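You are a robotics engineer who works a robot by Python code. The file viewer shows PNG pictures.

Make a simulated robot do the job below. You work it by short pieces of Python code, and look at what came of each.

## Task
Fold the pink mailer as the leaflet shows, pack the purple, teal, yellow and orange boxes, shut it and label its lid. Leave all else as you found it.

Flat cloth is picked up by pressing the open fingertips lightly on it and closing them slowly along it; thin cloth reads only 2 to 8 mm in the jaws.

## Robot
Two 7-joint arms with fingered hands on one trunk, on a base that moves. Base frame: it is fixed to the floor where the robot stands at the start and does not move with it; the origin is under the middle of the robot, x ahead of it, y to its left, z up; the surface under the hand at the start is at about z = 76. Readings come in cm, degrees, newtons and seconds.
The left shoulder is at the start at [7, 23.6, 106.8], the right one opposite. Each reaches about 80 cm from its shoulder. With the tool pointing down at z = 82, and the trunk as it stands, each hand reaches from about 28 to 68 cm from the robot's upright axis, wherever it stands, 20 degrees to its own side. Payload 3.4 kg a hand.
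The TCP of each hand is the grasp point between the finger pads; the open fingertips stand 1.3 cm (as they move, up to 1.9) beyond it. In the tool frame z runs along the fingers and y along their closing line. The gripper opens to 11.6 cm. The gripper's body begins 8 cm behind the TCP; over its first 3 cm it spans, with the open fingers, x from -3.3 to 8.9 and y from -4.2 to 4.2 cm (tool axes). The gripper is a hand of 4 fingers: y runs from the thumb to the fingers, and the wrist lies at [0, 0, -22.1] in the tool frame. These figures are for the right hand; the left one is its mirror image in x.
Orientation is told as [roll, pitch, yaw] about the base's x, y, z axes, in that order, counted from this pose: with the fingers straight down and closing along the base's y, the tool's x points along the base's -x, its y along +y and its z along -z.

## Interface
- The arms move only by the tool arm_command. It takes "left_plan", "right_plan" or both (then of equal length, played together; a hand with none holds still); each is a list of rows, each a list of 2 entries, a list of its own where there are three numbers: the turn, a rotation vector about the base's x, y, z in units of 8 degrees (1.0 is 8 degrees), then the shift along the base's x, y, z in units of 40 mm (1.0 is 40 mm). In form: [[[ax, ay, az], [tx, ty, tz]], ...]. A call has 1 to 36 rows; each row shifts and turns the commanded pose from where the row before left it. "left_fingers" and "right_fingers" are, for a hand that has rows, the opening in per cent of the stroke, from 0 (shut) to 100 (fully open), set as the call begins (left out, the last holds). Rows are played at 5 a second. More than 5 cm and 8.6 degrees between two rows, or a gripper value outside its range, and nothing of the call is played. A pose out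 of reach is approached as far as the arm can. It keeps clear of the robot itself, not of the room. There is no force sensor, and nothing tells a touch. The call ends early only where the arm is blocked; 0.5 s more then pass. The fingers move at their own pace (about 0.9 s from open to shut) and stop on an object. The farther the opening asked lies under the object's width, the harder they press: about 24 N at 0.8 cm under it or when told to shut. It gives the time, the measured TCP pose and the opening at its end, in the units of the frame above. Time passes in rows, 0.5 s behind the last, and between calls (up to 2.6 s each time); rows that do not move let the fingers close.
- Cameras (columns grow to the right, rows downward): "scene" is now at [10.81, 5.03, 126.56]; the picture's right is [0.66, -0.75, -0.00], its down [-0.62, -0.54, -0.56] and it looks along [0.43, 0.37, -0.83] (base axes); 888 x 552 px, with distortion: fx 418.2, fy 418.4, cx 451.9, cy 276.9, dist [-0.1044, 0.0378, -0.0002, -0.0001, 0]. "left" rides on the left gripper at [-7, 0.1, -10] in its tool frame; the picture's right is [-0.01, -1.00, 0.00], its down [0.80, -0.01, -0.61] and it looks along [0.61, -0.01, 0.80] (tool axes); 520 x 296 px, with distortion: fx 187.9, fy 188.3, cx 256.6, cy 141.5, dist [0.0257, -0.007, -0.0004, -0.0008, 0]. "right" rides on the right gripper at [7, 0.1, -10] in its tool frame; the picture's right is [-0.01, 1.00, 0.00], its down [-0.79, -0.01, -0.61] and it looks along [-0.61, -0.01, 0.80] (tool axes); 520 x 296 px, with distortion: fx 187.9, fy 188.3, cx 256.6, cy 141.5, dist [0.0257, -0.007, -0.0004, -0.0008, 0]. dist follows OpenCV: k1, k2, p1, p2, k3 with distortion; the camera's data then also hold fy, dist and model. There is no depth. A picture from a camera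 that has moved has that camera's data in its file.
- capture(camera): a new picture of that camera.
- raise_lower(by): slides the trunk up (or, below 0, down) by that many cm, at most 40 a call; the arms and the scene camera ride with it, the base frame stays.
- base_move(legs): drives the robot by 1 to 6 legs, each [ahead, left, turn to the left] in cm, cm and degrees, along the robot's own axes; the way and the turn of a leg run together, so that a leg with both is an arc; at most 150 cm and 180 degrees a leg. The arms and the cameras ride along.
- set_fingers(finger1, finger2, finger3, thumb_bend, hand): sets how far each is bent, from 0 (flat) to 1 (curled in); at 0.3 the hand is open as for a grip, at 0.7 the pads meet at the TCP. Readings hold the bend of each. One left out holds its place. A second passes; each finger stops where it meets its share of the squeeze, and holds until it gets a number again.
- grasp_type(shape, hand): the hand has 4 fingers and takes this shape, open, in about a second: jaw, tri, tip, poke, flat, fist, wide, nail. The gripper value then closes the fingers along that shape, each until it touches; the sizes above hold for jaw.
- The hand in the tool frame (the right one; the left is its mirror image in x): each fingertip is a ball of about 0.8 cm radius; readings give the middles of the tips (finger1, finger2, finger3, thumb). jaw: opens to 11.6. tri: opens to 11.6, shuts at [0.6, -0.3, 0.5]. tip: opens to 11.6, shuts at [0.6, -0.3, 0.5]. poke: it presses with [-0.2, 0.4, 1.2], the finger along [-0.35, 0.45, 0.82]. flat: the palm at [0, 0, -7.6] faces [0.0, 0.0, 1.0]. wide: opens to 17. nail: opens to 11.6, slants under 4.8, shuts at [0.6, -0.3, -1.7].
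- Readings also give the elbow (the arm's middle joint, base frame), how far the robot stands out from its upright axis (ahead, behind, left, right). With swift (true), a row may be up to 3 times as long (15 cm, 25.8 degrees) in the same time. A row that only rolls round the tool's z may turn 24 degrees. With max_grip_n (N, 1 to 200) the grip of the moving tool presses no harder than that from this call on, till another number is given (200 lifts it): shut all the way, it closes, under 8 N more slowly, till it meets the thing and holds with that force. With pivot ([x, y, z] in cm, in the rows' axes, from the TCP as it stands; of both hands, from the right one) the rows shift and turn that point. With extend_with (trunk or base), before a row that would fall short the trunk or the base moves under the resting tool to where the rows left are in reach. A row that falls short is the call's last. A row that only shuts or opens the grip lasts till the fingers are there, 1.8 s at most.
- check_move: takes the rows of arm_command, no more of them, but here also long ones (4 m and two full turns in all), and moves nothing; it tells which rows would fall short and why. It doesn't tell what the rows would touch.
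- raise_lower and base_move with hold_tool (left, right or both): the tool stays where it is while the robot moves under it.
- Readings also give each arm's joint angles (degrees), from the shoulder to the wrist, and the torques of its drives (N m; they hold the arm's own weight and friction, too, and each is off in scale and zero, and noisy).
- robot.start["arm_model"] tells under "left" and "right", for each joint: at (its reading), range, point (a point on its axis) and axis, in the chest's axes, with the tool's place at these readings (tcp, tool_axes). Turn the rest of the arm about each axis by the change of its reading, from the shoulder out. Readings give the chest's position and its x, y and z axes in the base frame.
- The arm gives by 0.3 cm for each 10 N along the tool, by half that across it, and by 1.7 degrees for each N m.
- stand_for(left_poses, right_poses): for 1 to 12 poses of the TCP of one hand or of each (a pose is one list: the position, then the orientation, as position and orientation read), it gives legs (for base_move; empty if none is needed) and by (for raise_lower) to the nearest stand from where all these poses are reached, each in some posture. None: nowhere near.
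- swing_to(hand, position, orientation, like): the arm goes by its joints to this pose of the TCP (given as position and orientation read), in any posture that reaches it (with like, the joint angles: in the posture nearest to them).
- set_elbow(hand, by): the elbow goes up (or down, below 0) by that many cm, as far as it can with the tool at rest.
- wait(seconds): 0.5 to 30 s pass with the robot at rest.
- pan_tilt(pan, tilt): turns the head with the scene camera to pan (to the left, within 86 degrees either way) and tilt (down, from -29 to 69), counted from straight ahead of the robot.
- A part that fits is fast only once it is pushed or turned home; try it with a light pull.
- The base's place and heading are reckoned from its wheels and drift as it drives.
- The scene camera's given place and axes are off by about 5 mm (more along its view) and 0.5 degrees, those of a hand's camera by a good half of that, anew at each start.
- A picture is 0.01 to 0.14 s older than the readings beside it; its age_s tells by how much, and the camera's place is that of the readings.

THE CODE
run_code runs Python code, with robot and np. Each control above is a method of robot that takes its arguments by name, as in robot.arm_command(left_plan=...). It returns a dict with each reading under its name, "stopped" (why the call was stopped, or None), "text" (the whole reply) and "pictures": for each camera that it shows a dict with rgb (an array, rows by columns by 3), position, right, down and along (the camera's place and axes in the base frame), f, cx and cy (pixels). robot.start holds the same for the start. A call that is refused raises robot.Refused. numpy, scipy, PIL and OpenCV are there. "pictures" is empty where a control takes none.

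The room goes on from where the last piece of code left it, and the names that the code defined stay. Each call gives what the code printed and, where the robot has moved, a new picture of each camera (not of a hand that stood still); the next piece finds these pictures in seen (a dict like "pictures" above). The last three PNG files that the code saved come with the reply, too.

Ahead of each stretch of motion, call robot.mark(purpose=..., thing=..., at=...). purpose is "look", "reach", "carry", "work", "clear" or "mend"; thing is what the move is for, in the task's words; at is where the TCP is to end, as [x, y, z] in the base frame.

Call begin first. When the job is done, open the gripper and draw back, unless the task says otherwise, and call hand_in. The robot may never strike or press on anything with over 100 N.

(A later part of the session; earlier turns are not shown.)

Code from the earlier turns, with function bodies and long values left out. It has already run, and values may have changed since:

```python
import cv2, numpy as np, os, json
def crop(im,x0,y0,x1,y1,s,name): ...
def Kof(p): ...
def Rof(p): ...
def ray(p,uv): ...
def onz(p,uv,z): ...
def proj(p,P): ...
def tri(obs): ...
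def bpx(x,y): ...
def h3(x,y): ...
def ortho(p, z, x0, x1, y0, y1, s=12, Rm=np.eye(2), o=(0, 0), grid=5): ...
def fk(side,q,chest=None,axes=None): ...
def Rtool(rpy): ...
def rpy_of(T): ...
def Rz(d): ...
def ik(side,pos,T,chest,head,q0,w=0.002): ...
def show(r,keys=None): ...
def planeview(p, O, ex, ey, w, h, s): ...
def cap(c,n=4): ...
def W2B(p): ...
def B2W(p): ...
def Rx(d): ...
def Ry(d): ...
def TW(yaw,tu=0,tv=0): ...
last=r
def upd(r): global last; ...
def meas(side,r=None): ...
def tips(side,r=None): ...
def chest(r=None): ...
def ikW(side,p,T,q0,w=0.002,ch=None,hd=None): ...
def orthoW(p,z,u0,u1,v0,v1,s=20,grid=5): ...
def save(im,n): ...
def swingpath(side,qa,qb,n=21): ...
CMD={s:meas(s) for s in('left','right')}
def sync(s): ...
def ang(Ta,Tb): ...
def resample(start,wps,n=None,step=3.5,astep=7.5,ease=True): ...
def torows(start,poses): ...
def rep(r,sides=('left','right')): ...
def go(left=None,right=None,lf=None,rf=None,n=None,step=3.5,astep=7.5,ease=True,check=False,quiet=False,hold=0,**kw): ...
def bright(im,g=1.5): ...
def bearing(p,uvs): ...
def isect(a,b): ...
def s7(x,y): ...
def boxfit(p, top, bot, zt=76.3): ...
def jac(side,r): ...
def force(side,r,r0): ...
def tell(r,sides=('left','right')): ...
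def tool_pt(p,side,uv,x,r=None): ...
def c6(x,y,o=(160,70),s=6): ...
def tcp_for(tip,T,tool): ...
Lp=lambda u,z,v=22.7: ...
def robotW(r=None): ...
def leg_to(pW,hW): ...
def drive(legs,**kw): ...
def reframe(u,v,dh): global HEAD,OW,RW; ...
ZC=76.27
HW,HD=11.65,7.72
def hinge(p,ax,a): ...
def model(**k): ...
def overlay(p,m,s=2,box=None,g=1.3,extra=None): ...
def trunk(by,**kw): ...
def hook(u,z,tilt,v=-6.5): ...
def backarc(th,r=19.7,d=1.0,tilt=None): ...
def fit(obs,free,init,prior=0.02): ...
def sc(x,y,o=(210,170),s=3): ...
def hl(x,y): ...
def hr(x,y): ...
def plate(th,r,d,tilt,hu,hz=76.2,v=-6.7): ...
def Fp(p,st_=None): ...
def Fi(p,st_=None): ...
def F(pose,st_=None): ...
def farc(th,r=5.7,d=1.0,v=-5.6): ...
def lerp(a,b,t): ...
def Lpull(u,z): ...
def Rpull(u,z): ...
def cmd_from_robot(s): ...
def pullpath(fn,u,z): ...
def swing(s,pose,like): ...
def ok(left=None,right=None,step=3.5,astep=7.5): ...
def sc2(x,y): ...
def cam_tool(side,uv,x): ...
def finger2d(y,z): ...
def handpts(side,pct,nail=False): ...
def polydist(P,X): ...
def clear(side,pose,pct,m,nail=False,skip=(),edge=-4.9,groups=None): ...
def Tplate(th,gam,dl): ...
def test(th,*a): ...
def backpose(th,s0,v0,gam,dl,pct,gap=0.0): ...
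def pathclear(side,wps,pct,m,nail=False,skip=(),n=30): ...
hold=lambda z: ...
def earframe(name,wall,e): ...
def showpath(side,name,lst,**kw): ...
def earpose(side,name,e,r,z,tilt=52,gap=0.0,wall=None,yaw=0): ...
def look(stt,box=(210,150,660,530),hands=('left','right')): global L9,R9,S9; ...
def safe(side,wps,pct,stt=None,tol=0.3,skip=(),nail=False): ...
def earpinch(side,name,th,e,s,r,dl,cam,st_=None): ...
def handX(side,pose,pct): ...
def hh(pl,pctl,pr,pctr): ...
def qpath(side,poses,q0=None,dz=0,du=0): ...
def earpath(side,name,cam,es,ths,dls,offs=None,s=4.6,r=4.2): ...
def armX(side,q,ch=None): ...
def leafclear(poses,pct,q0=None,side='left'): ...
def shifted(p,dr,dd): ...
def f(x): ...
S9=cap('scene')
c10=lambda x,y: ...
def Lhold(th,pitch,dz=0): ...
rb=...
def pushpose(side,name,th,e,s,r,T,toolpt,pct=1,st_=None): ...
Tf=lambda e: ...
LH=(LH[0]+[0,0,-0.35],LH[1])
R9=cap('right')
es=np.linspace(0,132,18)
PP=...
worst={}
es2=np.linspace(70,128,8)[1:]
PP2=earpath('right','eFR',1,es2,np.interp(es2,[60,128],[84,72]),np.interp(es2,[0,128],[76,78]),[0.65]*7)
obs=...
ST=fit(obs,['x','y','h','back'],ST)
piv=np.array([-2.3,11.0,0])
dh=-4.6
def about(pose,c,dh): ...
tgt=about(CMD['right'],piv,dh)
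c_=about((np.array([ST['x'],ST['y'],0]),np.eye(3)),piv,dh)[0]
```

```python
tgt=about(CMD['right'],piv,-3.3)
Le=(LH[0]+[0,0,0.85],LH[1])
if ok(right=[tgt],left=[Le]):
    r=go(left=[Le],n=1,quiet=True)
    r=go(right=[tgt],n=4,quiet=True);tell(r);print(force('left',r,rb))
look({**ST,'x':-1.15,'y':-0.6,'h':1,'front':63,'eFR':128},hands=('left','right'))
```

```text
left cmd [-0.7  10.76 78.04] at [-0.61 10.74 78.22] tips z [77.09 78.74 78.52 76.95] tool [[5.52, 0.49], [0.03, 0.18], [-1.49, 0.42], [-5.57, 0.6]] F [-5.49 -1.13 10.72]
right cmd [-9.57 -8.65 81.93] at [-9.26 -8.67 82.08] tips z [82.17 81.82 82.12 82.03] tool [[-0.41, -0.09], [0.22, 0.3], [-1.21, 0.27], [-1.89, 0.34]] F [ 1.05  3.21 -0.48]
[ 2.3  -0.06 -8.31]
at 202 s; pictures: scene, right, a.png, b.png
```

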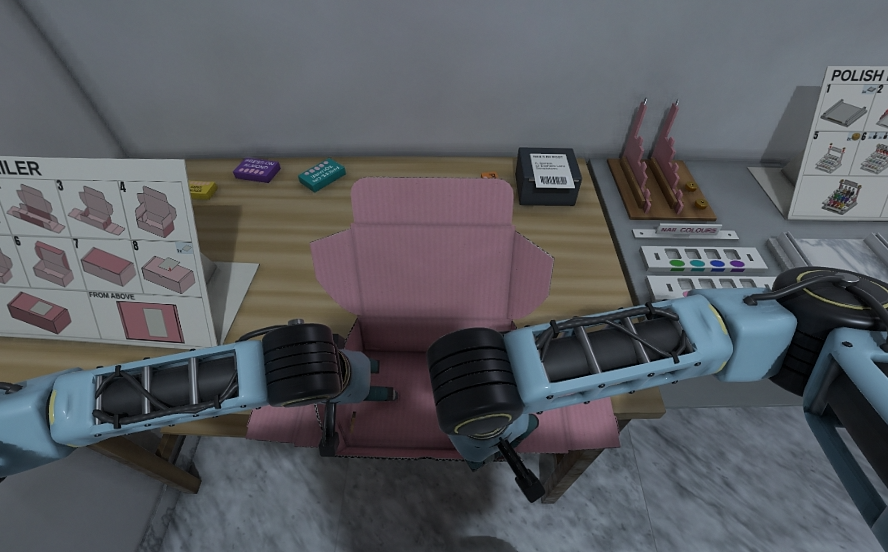

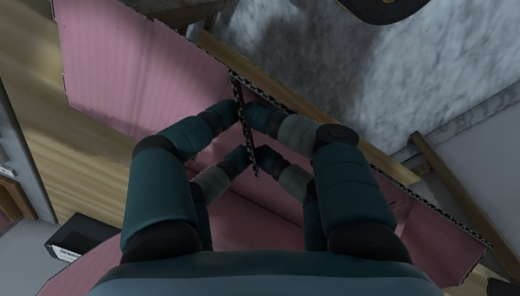

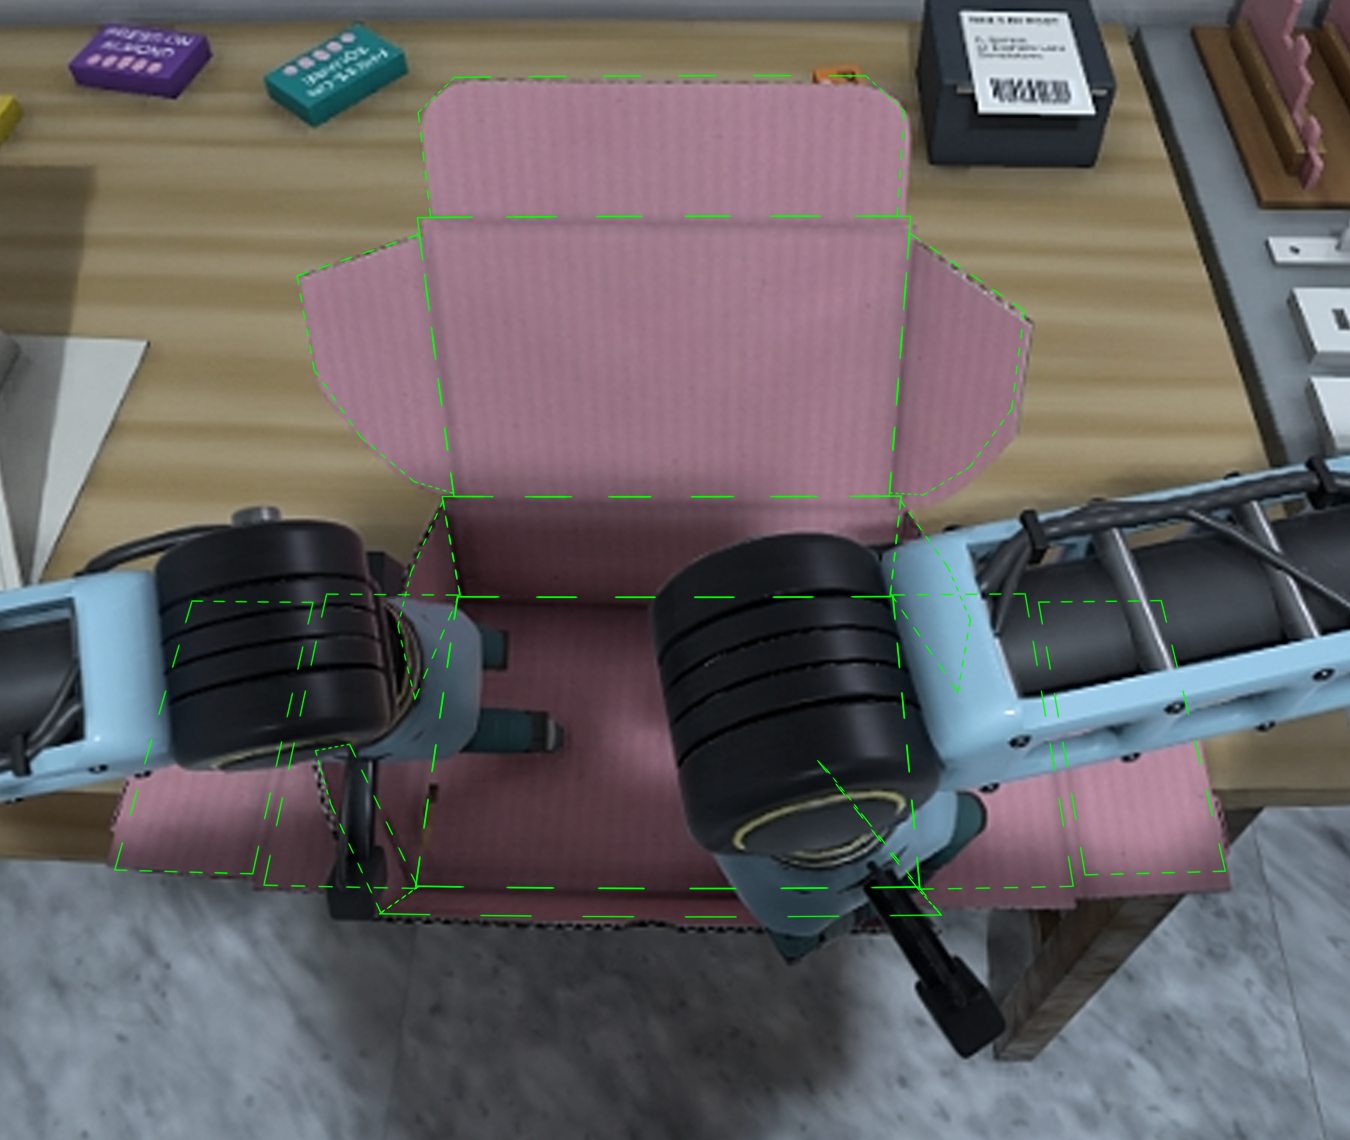

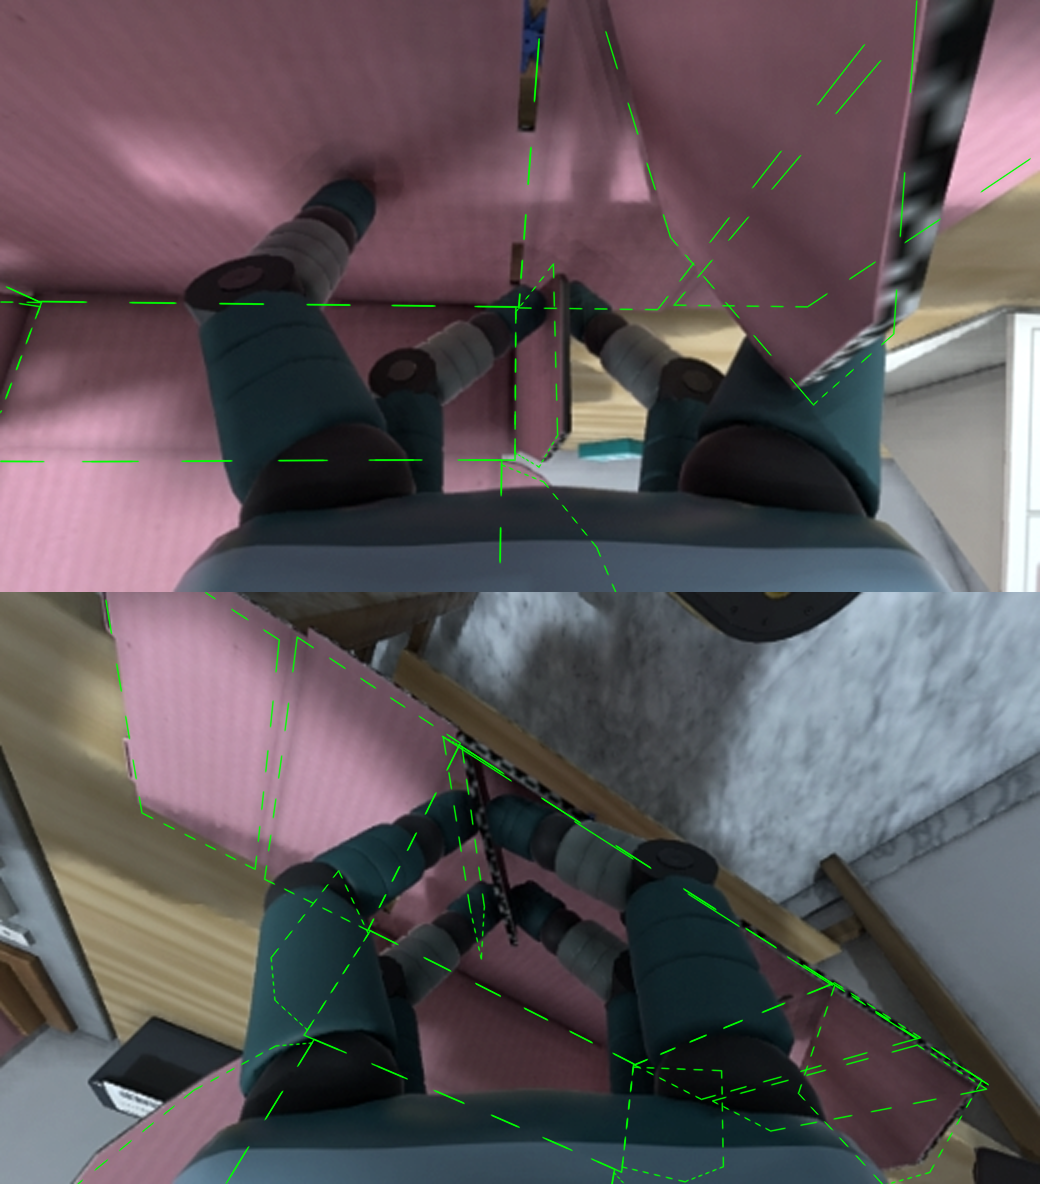

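```python
robot.mark(purpose="work",thing="pink mailer, hold its base down",at=W2B(LH[0]).tolist())
LH=(LH[0]+[0,0,0.15],LH[1])
r=go(left=[LH],n=1,quiet=True);tell(r);print(force('left',r,rb))
obs=[(S9,'iL',1,sc2(107,864)),(S9,'iR',1,sc2(1229,889)),(S9,'oL',1,sc2(253,888)),(S9,'oR',1,sc2(1074,908)),(S9,'lid',1,sc2(419,220)),(S9,'lid',2,sc2(912,226)),(S9,'wL',4,sc2(298,276))]
ST=fit(obs,['x','y','h','back'],ST);ST.update(front=62,eFR=68)
def flapst(sd,phi,psi,st_=None): return {**(st_ or ST),'o'+sd:phi,'s'+sd:psi/2,'i'+sd:psi/2}
def flapframe(sd,phi,psi):
    sg=1 if sd=='L' else -1;D=lambda a:np.array([0,sg*np.cos(np.radians(a)),np.sin(np.radians(a))])
    H=np.array([0,sg*HW,ZC-0.1])+7.15*D(phi)+0.65*D(phi+psi/2);return H,D(phi+psi),D(phi+psi-90)
def flappose(side,phi,psi,b,u,tilt,yaw,pct,pitch=0,gap=0.0,st_=None):
    "rear inner fingertip on the inner wall's outer face"
    st_=st_ or ST;sd='L' if side=='left' else 'R';sg=1 if side=='left' else -1
    T=Rz(sg*yaw)@Rx(-sg*tilt)@TW(180 if side=='left' else 0,pitch);tp_=[1.9*sg,0.8+5.8*pct/100,0.5]
    H,d,no=flapframe(sd,phi,psi);m=model(**flapst(sd,phi,psi,st_));mm={'i'+sd:m['i'+sd]}
    for n_ in np.arange(4.5,-0.5,-0.05):
        pose=F((tcp_for(H+b*d+n_*no+[u,0,0],T,tp_),T),st_)
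        c=clear(side,pose,pct,mm,edge=999,groups=('tip+','mid+','prox+'));g=min(c,key=lambda k:c[k][0])
        if c[g][0]<=gap: break
    oth={k:v for k,v in clear(side,pose,pct,m,edge=-4.7).items() if v[0]<1.2 and not(k in('tip+','mid+') and v[1]=='i'+sd)}
    return pose,g,round(n_,2),oth
SEQ=[(0,0,5.3,-5.4,50,20),(12,0,5.3,-5.4,48,20),(25,0,5.3,-5.4,45,18),(40,0,5.3,-5.2,40,14),(55,0,5.3,-4.8,34,9),(70,0,5.3,-4.4,28,5),(82,0,5.4,-4,22,2),(92,0,5.5,-4,18,0),(98,8,5.5,-4,14,0),(100,22,5.5,-4,9,0),(101,36,5.5,-4,5,0)]
FP=[]
for a in SEQ:
    pose,g,n_,oth=flappose('right',*a,70,st_={**ST,'eBR':max(69,a[0]+8),'eFR':max(68,a[0]+8)});FP.append(pose);print(a[:2],pose[0].round(1),g,n_,oth)
H0=flappose('right',*SEQ[0],70,gap=0.5)[0]
preH=(H0[0]-4.2*H0[1][:,2]+[0,-0.8,0],H0[1])
rel=earpath('right','eFR',1,[116],[63],[80],[0.4])[0];rel=(0.5*(rel[0]+CMD['right'][0]),rel[1]);up=(rel[0]+[-0.8,-1.0,5.0],rel[1])
way=resample(up,[preH],2,ease=False)[0];way=(np.array([-11,-25,84.]),way[1])
way2=(preH[0]+[-1,-0.5,4.5],resample(up,[preH],6,ease=False)[4][1])
print(rel[0],CMD['right'][0],preH[0])
print(pathclear('right',[rel,up,way,way2,preH,H0],70,model(**ST),skip=('eFR','front'),n=60))
Q,err=qpath('right',resample(CMD['right'],[rel,up,way,way2,preH,H0],16,ease=False)+FP);print(err);print(Q[[3,8,12,15,19,23,26]].round())
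```

```text
left cmd [-0.7  10.76 77.34] at [-0.5  10.65 78.11] tips z [77.17 78.82 78.42 77.12] tool [[5.57, 0.3], [-0.05, 0.01], [-1.49, 0.42], [-5.72, 0.27]] F [-7.54 -1.64 -2.91]
right cmd [-9.57 -8.65 81.93] at [-9.33 -8.79 81.98] tips z [82.05 81.72 82.02 81.94] tool [[-0.26, -0.1], [0.22, 0.3], [-1.21, 0.27], [-1.89, 0.34]] F [ 1.    3.87 -0.6 ]
[  0.22  -0.56 -21.91]
{'x': -1.6, 'tip': 0.0, 'back': 75.5, 'y': -0.5, 'h': -0.1, 'lid': -6, 'front': 63, 'eFL': 61.5, 'eFR': -3.3, 'eBR': 69, 'wR': 38.8, 'eBL': 82} res [1.5 1.8 1.3 1.6 0.2 0.9 0.4]
(0, 0) [-10.  -27.9  70.2] mid+ 2.6 {}
(12, 0) [-10.1 -28.1  73.7] mid+ 2.0 {}
(25, 0) [-10.  -27.7  77.2] mid+ 1.6 {}
(40, 0) [ -9.7 -26.4  80.9] mid+ 1.2 {}
(55, 0) [ -9.  -24.4  84.1] tip+ 0.95 {}
(70, 0) [ -8.3 -21.9  86.3] tip+ 0.95 {}
(82, 0) [ -7.7 -19.5  87.8] tip+ 0.95 {}
(92, 0) [ -7.5 -17.4  88.5] tip+ 0.95 {}
(98, 8) [ -7.5 -15.2  88.7] tip+ 0.95 {}
(100, 22) [ -7.5 -13.4  88.7] tip+ 0.95 {}
(101, 36) [ -7.5 -12.   88.3] tip+ 0.95 {}
[-8.97 -9.2  82.16] [-9.57 -8.65 81.93] [-11.14 -31.7   72.22]
{'tip+': (0.9, 'iR'), 'mid+': (0.5, 'iR')}
2.61
[[  73.   33.  -92.  140.   56. -102.   -8.]
 [   6.   98.  -36.  144.   77.  -43.  -43.]
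 [  27.  100.  -82.  122.  147.  -23. -116.]
 [   5.   82.  -63.  108.  156.  -22. -123.]
 [   0.  101.  -43.  132.  120.  -24.  -73.]
 [  34.   58.  -42.  137.   76.  -90.  -24.]
 [  47.   35.  -58.  130.   66. -109.   -9.]]
at 203 s; pictures: scene
```

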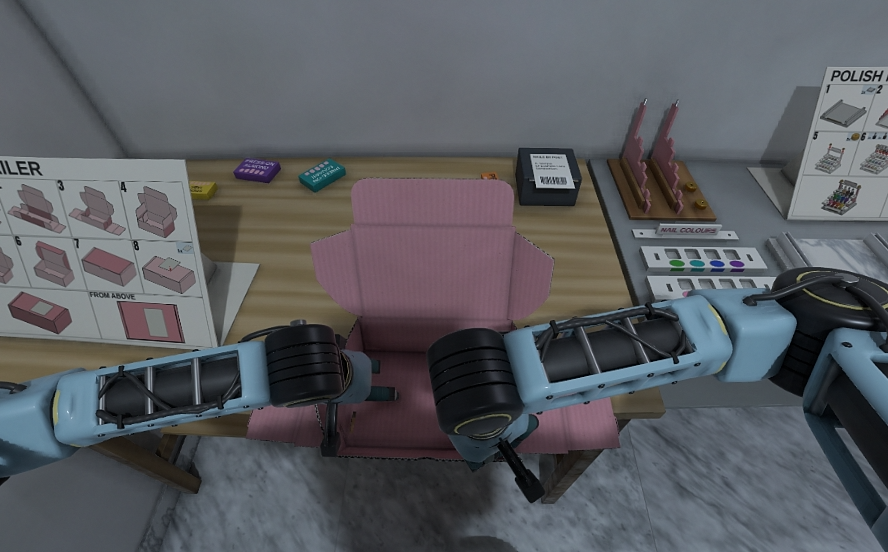

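```python
print(last['right_joint angles'],B2W(last['right_elbow']))
SEQ=[(0,0,5.3,-5.4,46,10),(12,0,5.3,-5.4,44,10),(25,0,5.3,-5.3,41,9),(40,0,5.3,-5.0,36,7),(55,0,5.3,-4.2,30,4),(70,0,5.3,-3.0,24,2),(82,0,5.4,-2.2,19,0),(92,0,5.5,-1.8,15,0),(98,8,5.5,-1.8,12,0),(100,22,5.5,-1.8,8,0),(101,36,5.5,-1.8,4,0)]
FP=[]
for a in SEQ:
    pose,g,n_,oth=flappose('right',*a,70,st_={**ST,'eBR':max(69,a[0]+8),'eFR':max(68,a[0]+8)});FP.append(pose);print(a[:2],pose[0].round(1),g,n_,oth)
H0=flappose('right',*SEQ[0],70,gap=0.5)[0]
preH=(H0[0]-4.2*H0[1][:,2]+[0,-0.8,0],H0[1])
c0=CMD['right']
rel=(c0[0]+[0.5,-0.8,1.0],Rz(-8)@Ry(4)@c0[1]);up=(c0[0]+[1.5,-3,5.0],TW(14,2,0))
way=(np.array([-6,-22,84.5]),TW(2,-4,22))
way2=(preH[0]+[0.8,0.3,5.0],Rz(-6)@Rx(40)@TW(0))
wr=[rel,up,way,way2,preH]
print(pathclear('right',wr+[H0],70,model(**ST),skip=('eFR','front'),n=60),pathclear('right',wr,16,model(**ST),skip=('eFR',),n=60))
Ps=resample(CMD['right'],wr+[H0],16,ease=False)+FP
Q,err=qpath('right',Ps);print(err);print(Q[::2].round())
print(ok(right=wr+[H0]+FP))
```

```text
[70.6, 24.2, -95.6, 124.8, 61.7, -98.8, -20.1] [ -8.66 -35.49 105.29]
(0, 0) [ -9.6 -28.6  70.2] mid+ 2.8 {}
(12, 0) [ -9.6 -28.8  73.8] mid+ 2.1 {}
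(25, 0) [ -9.5 -28.4  77.4] mid+ 1.7 {}
(40, 0) [ -9.  -27.   81.1] mid+ 1.3 {}
(55, 0) [ -8.  -24.8  84.3] mid+ 1.05 {}
(70, 0) [ -6.7 -22.2  86.6] tip+ 1.05 {}
(82, 0) [ -5.7 -19.7  88. ] tip+ 0.95 {}
(92, 0) [ -5.3 -17.5  88.7] tip+ 0.95 {}
(98, 8) [ -5.3 -15.3  88.9] tip+ 0.95 {}
(100, 22) [ -5.3 -13.4  88.8] tip+ 0.95 {}
(101, 36) [ -5.3 -12.   88.4] tip+ 0.95 {}
{'tip+': (1.0, 'iR'), 'mid+': (0.5, 'iR'), 'tip-': (0.9, 'table'), 'mid-': (1.3, 'table'), 'cam': (0.7, 'table')} {'tip+': (-0.8, 'front'), 'mid+': (-0.8, 'front'), 'tip-': (1.0, 'front')}
0.0
[[  70.   25.  -93.  123.   66.  -99.  -18.]
 [  70.   34.  -86.  127.   71.  -97.  -15.]
 [  67.   50.  -80.  132.   75.  -87.  -20.]
 [  62.   68.  -77.  131.   84.  -73.  -34.]
 [  56.   81.  -78.  128.   94.  -59.  -51.]
 [  51.   91.  -84.  123.  108.  -46.  -72.]
 [  47.   93.  -91.  114.  131.  -38. -100.]
 [  41.   85.  -95.  106.  145.  -32. -115.]
 [  42.   82.  -96.  106.  143.  -29. -112.]
 [  47.   93.  -90.  121.  120.  -34.  -85.]
 [  56.   90.  -79.  134.   97.  -52.  -51.]
 [  66.   71.  -76.  133.   87.  -72.  -29.]
 [  71.   55.  -78.  131.   83.  -83.  -16.]
 [  74.   41.  -82.  125.   79.  -91.   -7.]]
True
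at 203 s; pictures: scene
```

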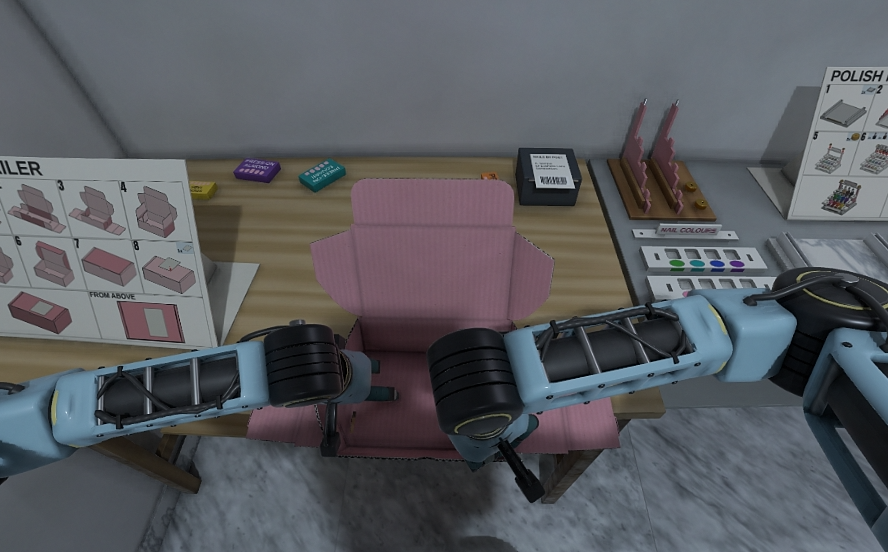

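```python
SEQ[:3]=[(0,0,5.3,-5.5,46,13),(12,0,5.3,-5.5,44,13),(25,0,5.3,-5.4,41,11)]
FP[:3]=[flappose('right',*a,70)[0] for a in SEQ[:3]]
H0=flappose('right',*SEQ[0],70,gap=0.5)[0];preH=(H0[0]-4.2*H0[1][:,2]+[0,-0.8,0],H0[1])
way2=(preH[0]+[0.6,0.3,5.0],Rz(-9)@Rx(40)@TW(0))
robot.mark(purpose="clear",thing="pink mailer, front-right ear",at=W2B(up[0]).tolist())
r=go(right=[rel,up],rf=8,n=5,quiet=True)
robot.mark(purpose="reach",thing="pink mailer, right side flap",at=W2B(H0[0]).tolist())
if not r['stopped'] and safe('right',[way,way2,preH],70,tol=0.6):
    r=go(right=[way,way2,preH],rf=70,quiet=True,max_grip_n=200);tell(r);rep(r,['right'])
look(ST,box=(210,150,710,530),hands=('right',))
```

```text
right clearance {'tip+': (1.2, 'eFR'), 'tip-': (1.4, 'table')}
left cmd [-0.7  10.76 77.34] at [-0.65 10.56 78.24] tips z [76.92 78.98 78.55 77.05] tool [[5.69, 0.74], [-0.13, -0.04], [-1.49, 0.42], [-5.73, 0.49]] F [-6.03 -2.47 -5.89]
right cmd [-10.53 -32.19  72.49] at [-10.51 -32.19  72.86] tips z [76.02 76.   69.07 69.15] tool [[4.91, 0.53], [4.87, 0.49], [-4.82, 0.47], [-4.75, 0.45]] F [-7.41 -8.2   1.65]
right pos [-10.51 -32.19  72.86] err [0.01 0.   0.37] aerr 0.4 open 8.18 bend [0.42, 0.42, 0.42, 0.42] 
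   q [38.8, 90.7, -92.6, 109.5, 148.2, -31.7, -116.5] tq [4.06, 7.22, 3.82, 1.53, 0.24, -0.34, 0.04] elbow [-31. -55. 112.]
at 208 s; pictures: scene, right, a.png, b.png
```

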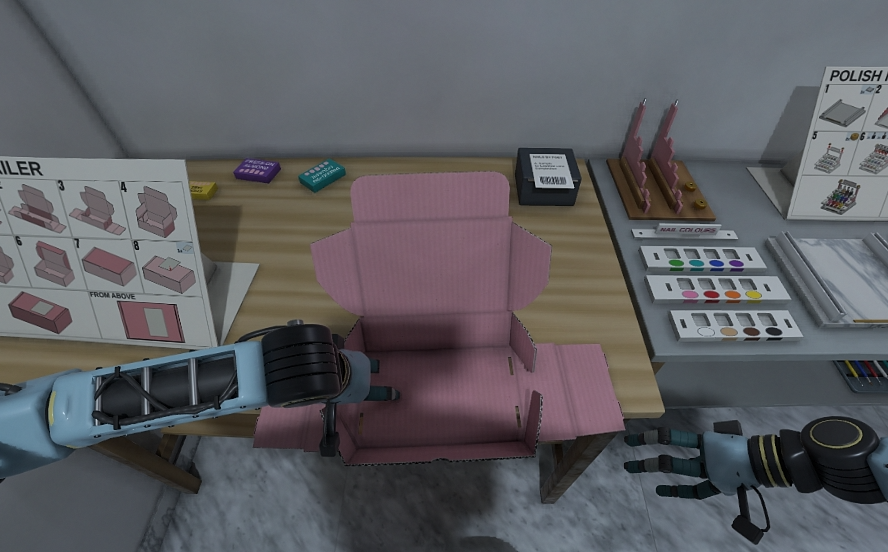

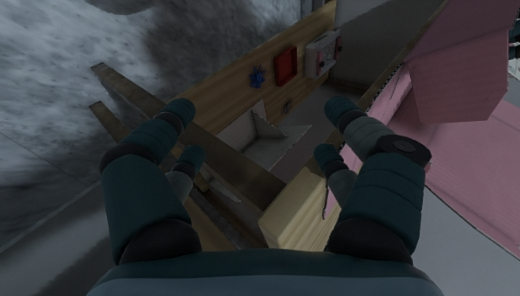

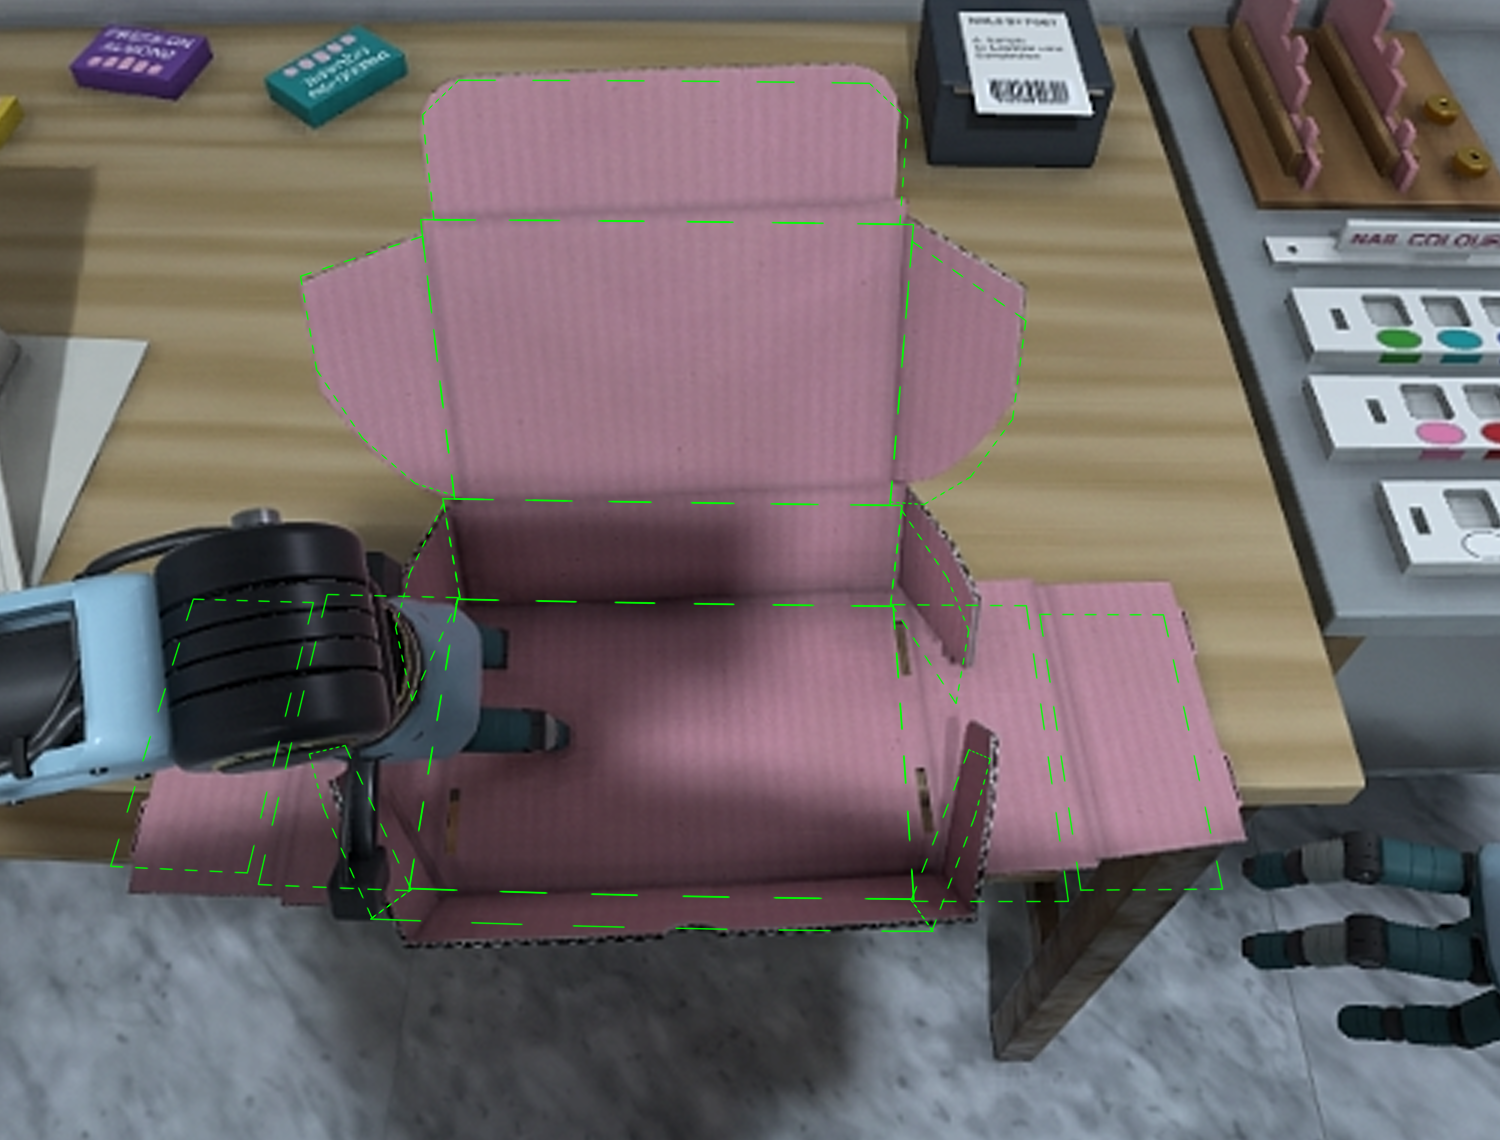

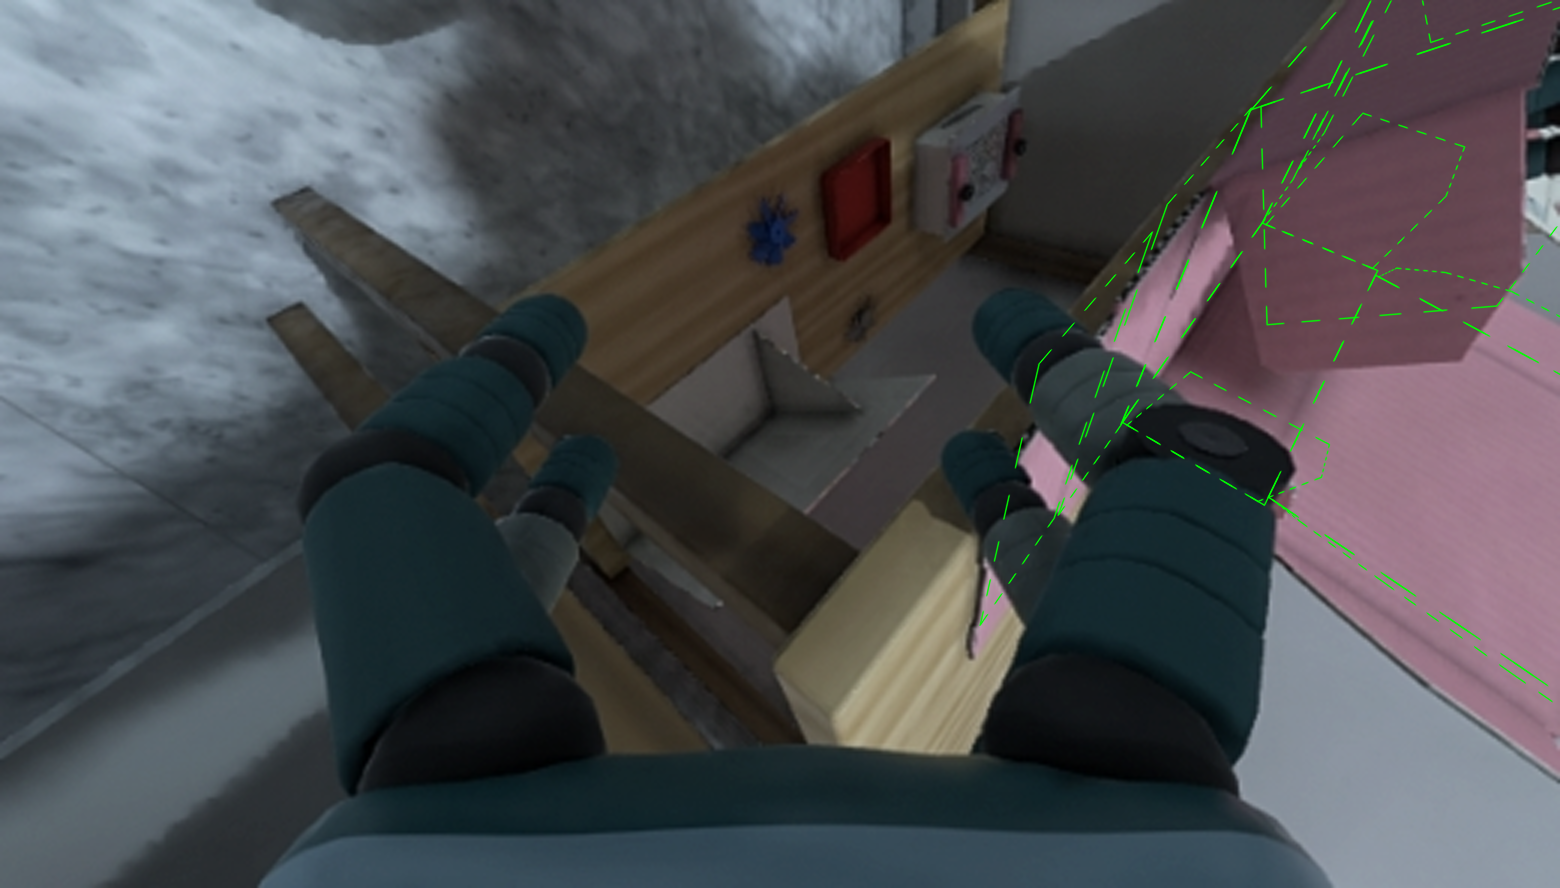

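```python
obs=[(S9,'iL',1,sc2(130,892)),(S9,'oL',1,sc2(281,904)),(S9,'iR',1,sc2(1245,840)),(S9,'oR',1,sc2(1097,866)),(S9,'iR',2,sc2(1170,583)),(S9,'lid',1,sc2(421,221)),(S9,'lid',2,sc2(906,201)),(S9,'wL',4,sc2(301,279)),(S9,'front',1,sc2(403,944)),(S9,'front',2,sc2(975,918)),(S9,'eFR',1,sc2(972,720)),(S9,'eFR',2,sc2(997,738)),(S9,'eBR',1,sc2(968,666)),(S9,'wR',4,sc2(1026,288))]
ST=fit(obs,['x','y','h','back','front','eFR','eBR','wR'],ST)
print(np.array([Fi(t) for t in tips('left')]))
m=model(**ST);print(m['iR'].round(1))
look(ST,box=(210,150,710,530))
```

```text
{'x': -1.2, 'tip': 0.0, 'back': 73.6, 'y': -1.4, 'h': 3.6, 'lid': -6, 'front': 56.4, 'eFL': 61.5, 'eFR': 75.4, 'eBR': 68.5, 'wR': 37.3, 'eBL': 82} res [0.8 1.5 1.5 1.4 2.3 1.1 0.5 0.6 2.2 1.5 0.2 0.2 2.9 0.5]
[[-0.31  6.23 76.92]
 [ 3.02 11.99 78.98]
 [ 3.25 13.34 78.55]
 [-0.01 17.65 77.05]]
[[ -7.3 -21.3  76.2]
 [ -6.8 -28.   76.2]
 [  7.7 -27.   76.2]
 [  7.3 -20.4  76.2]]
at 208 s; pictures: a.png, b.png
```

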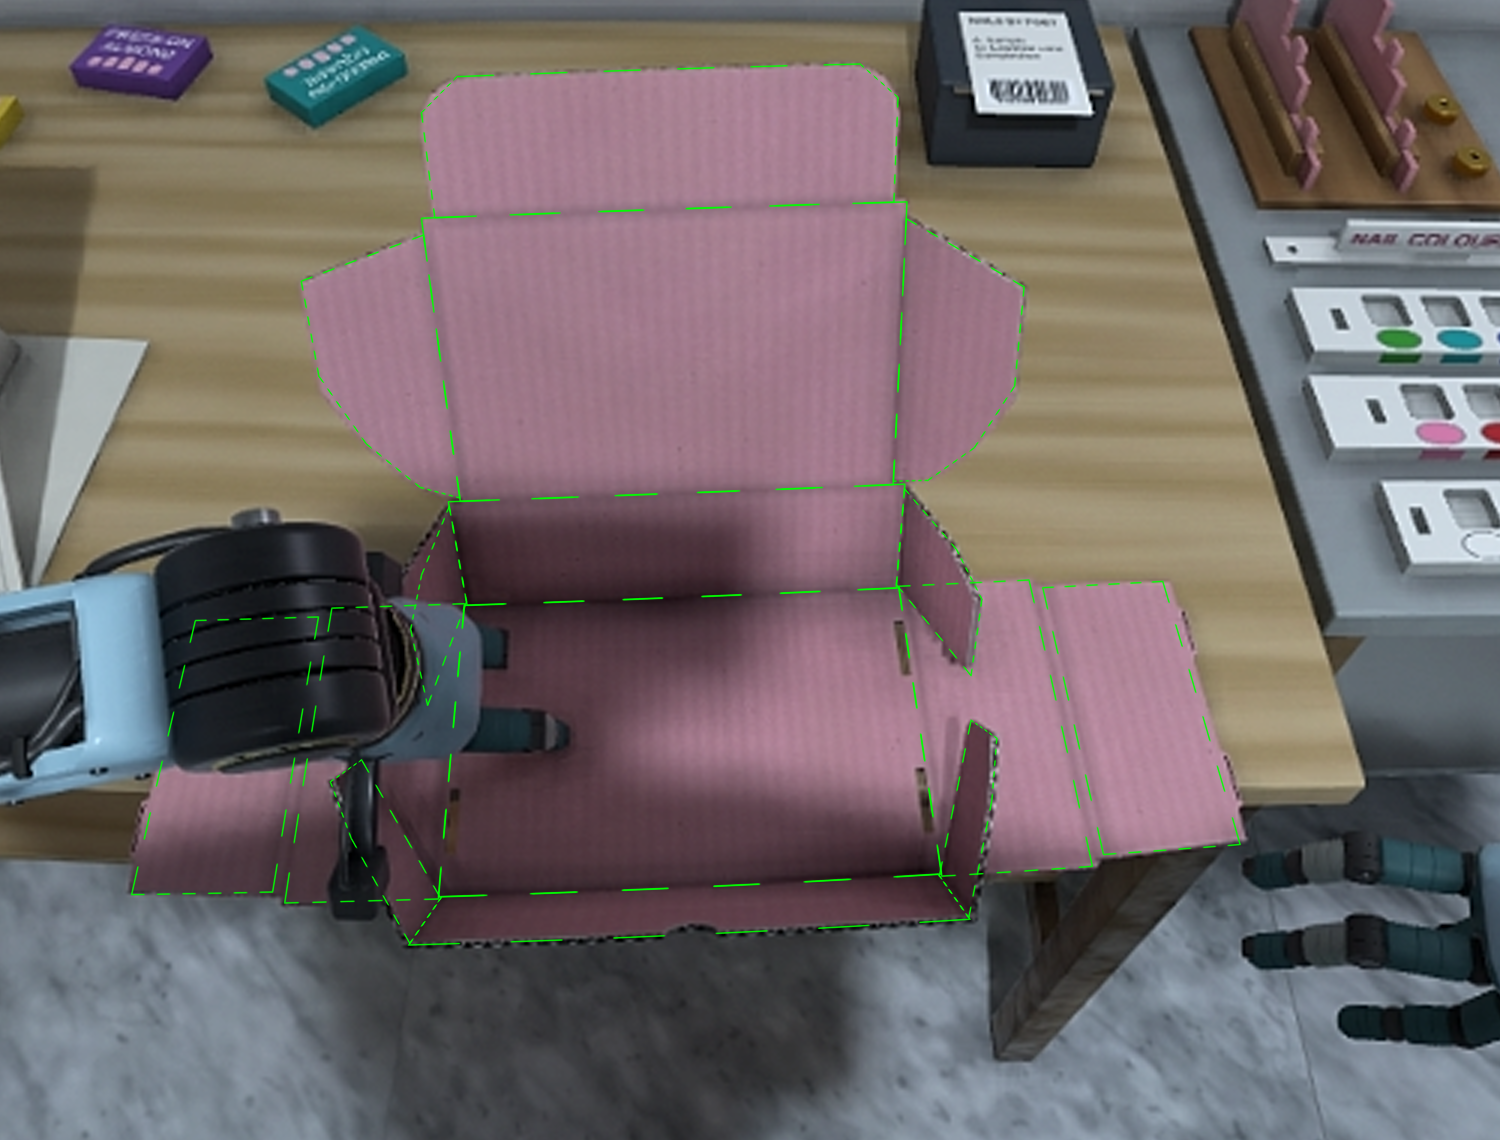

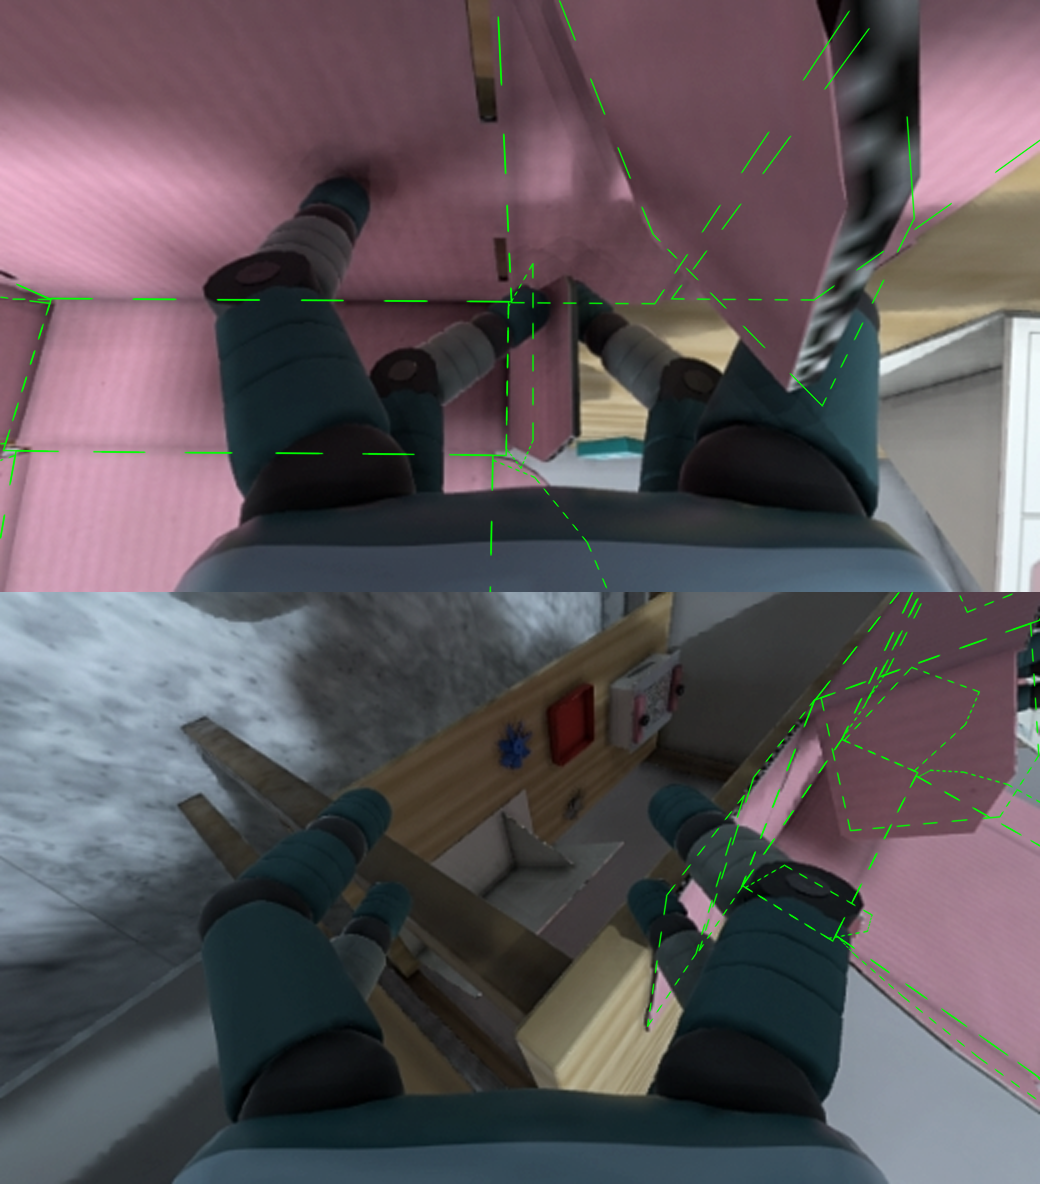

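```python
print([B2W(onz(S9,sc2(*p),76.03)).round(2) for p in((1260,788),(1355,784))],B2W(onz(S9,sc2(1245,840),76.2)).round(2))
print(B2W(onz(R9,hr(558,1030) if False else np.array([838/3,712/3]),76.03)).round(2),B2W(onz(R9,np.array([970/3,535/3]),76.03)).round(2))
print(tips('right').round(2))
ST.update(eBL=76)
SEQ=[(0,0,5.3,-6.45,46,16),(12,0,5.3,-6.45,44,16),(25,0,5.3,-6.0,41,14),(40,0,5.3,-5.5,36,10),(55,0,5.3,-4.4,30,6),(70,0,5.3,-3.0,24,3),(82,0,5.4,-2.2,19,1),(92,0,5.5,-1.8,15,0),(98,8,5.5,-1.8,12,0),(100,22,5.5,-1.8,8,0),(101,36,5.5,-1.8,4,0)]
FP=[]
for a in SEQ:
    pose,g,n_,oth=flappose('right',*a,70,st_={**ST,'eBR':max(69,a[0]+8),'eFR':max(75,a[0]+8)});FP.append(pose);print(a[:2],pose[0].round(1),g,n_,oth,(pose[0]+pose[1]@[-1.9,4.86,0.5]).round(2))
H0=flappose('right',*SEQ[0],70,gap=0.4)[0]
print(pathclear('right',[H0],70,model(**ST),n=20))
```

```text
[array([ -4.01, -29.68,  76.03]), array([ -3.86, -34.56,  76.03])] [ -6.66 -28.25  76.2 ]
[ -3.45 -34.83  76.03] [ -3.64 -28.59  76.03]
[[-11.55 -28.05  76.02]
 [ -7.87 -28.95  76.  ]
 [ -9.38 -35.55  69.07]
 [-12.91 -34.7   69.15]]
(0, 0) [ -8.7 -29.7  70.2] mid+ 2.85 {'tip+': (0.6, 'table'), 'cam': (0.8, 'table')} [ -6.08 -26.51  73.32]
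(12, 0) [ -8.8 -30.   73.8] mid+ 2.1 {'tip+': (0.8, 'table')} [ -6.07 -26.66  76.84]
(25, 0) [ -8.3 -29.6  77.3] mid+ 1.75 {} [ -5.66 -25.99  80.12]
(40, 0) [ -7.6 -28.2  81.1] mid+ 1.3 {} [ -5.28 -24.22  83.59]
(55, 0) [ -6.4 -26.   84.3] mid+ 1.05 {} [ -4.33 -21.66  86.3 ]
(70, 0) [ -5.  -23.4  86.6] tip+ 1.15 {} [ -3.11 -18.77  88.09]
(82, 0) [ -4.2 -20.8  88. ] tip+ 1.0 {} [ -2.49 -15.99  89.1 ]
(92, 0) [ -3.8 -18.6  88.7] tip+ 0.95 {} [ -2.23 -13.62  89.5 ]
(98, 8) [ -4.  -16.4  88.9] tip+ 0.95 {} [ -2.37 -11.41  89.44]
(100, 22) [ -4.1 -14.6  88.8] tip+ 0.95 {} [-2.49 -9.56 88.99]
(101, 36) [ -4.2 -13.1  88.4] tip+ 0.95 {} [-2.58 -8.1  88.2 ]
{'tip+': (0.4, 'iR'), 'mid+': (0.3, 'iR'), 'prox+': (1.0, 'table'), 'cam': (0.3, 'table')}
at 208 s; pictures: none, as the robot has not moved
```

```python
SEQ[:3]=[(0,0,5.3,-6.0,46,13),(12,0,5.3,-6.0,44,13),(25,0,5.3,-5.6,41,12)]
FP[:3]=[flappose('right',*a,70)[0] for a in SEQ[:3]]
H0=flappose('right',*SEQ[0],70,gap=0.4)[0]
robot.mark(purpose="work",thing="pink mailer, raise the right side wall",at=W2B(FP[7][0]).tolist())
if ok(right=[H0]+FP):
    r=go(right=[(H0[0]+[0,-1.3,0.3],H0[1]),H0]+FP[:3],n=9,step=2,quiet=True);tell(r);rep(r,['right'])
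look(flapst('R',25,0),box=(210,150,710,530),hands=('right',))
```

```text
left cmd [-0.7  10.76 77.34] at [-0.66 10.54 78.24] tips z [76.92 78.98 78.55 77.05] tool [[5.69, 0.74], [-0.13, -0.04], [-1.49, 0.42], [-5.73, 0.49]] F [-5.6  -2.7  -6.24]
right cmd [ -7.73 -29.62  77.35] at [ -7.79 -29.73  77.64] tips z [80.47 80.56 74.12 74.17] tool [[4.91, 0.53], [4.94, 0.45], [-4.82, 0.47], [-4.75, 0.45]] F [-2.01 -4.46 -2.71]
right pos [ -7.79 -29.73  77.64] err [-0.06 -0.11  0.29] aerr 0.3 open 8.1 bend [0.42, 0.42, 0.42, 0.42] 
   q [45.7, 92.1, -86.5, 117.7, 124.1, -37.1, -88.5] tq [5.02, 5.34, 4.87, 1.4, 0.62, -0.05, -0.07] elbow [-32. -55. 113.]
at 210 s; pictures: scene, right, a.png, b.png
```

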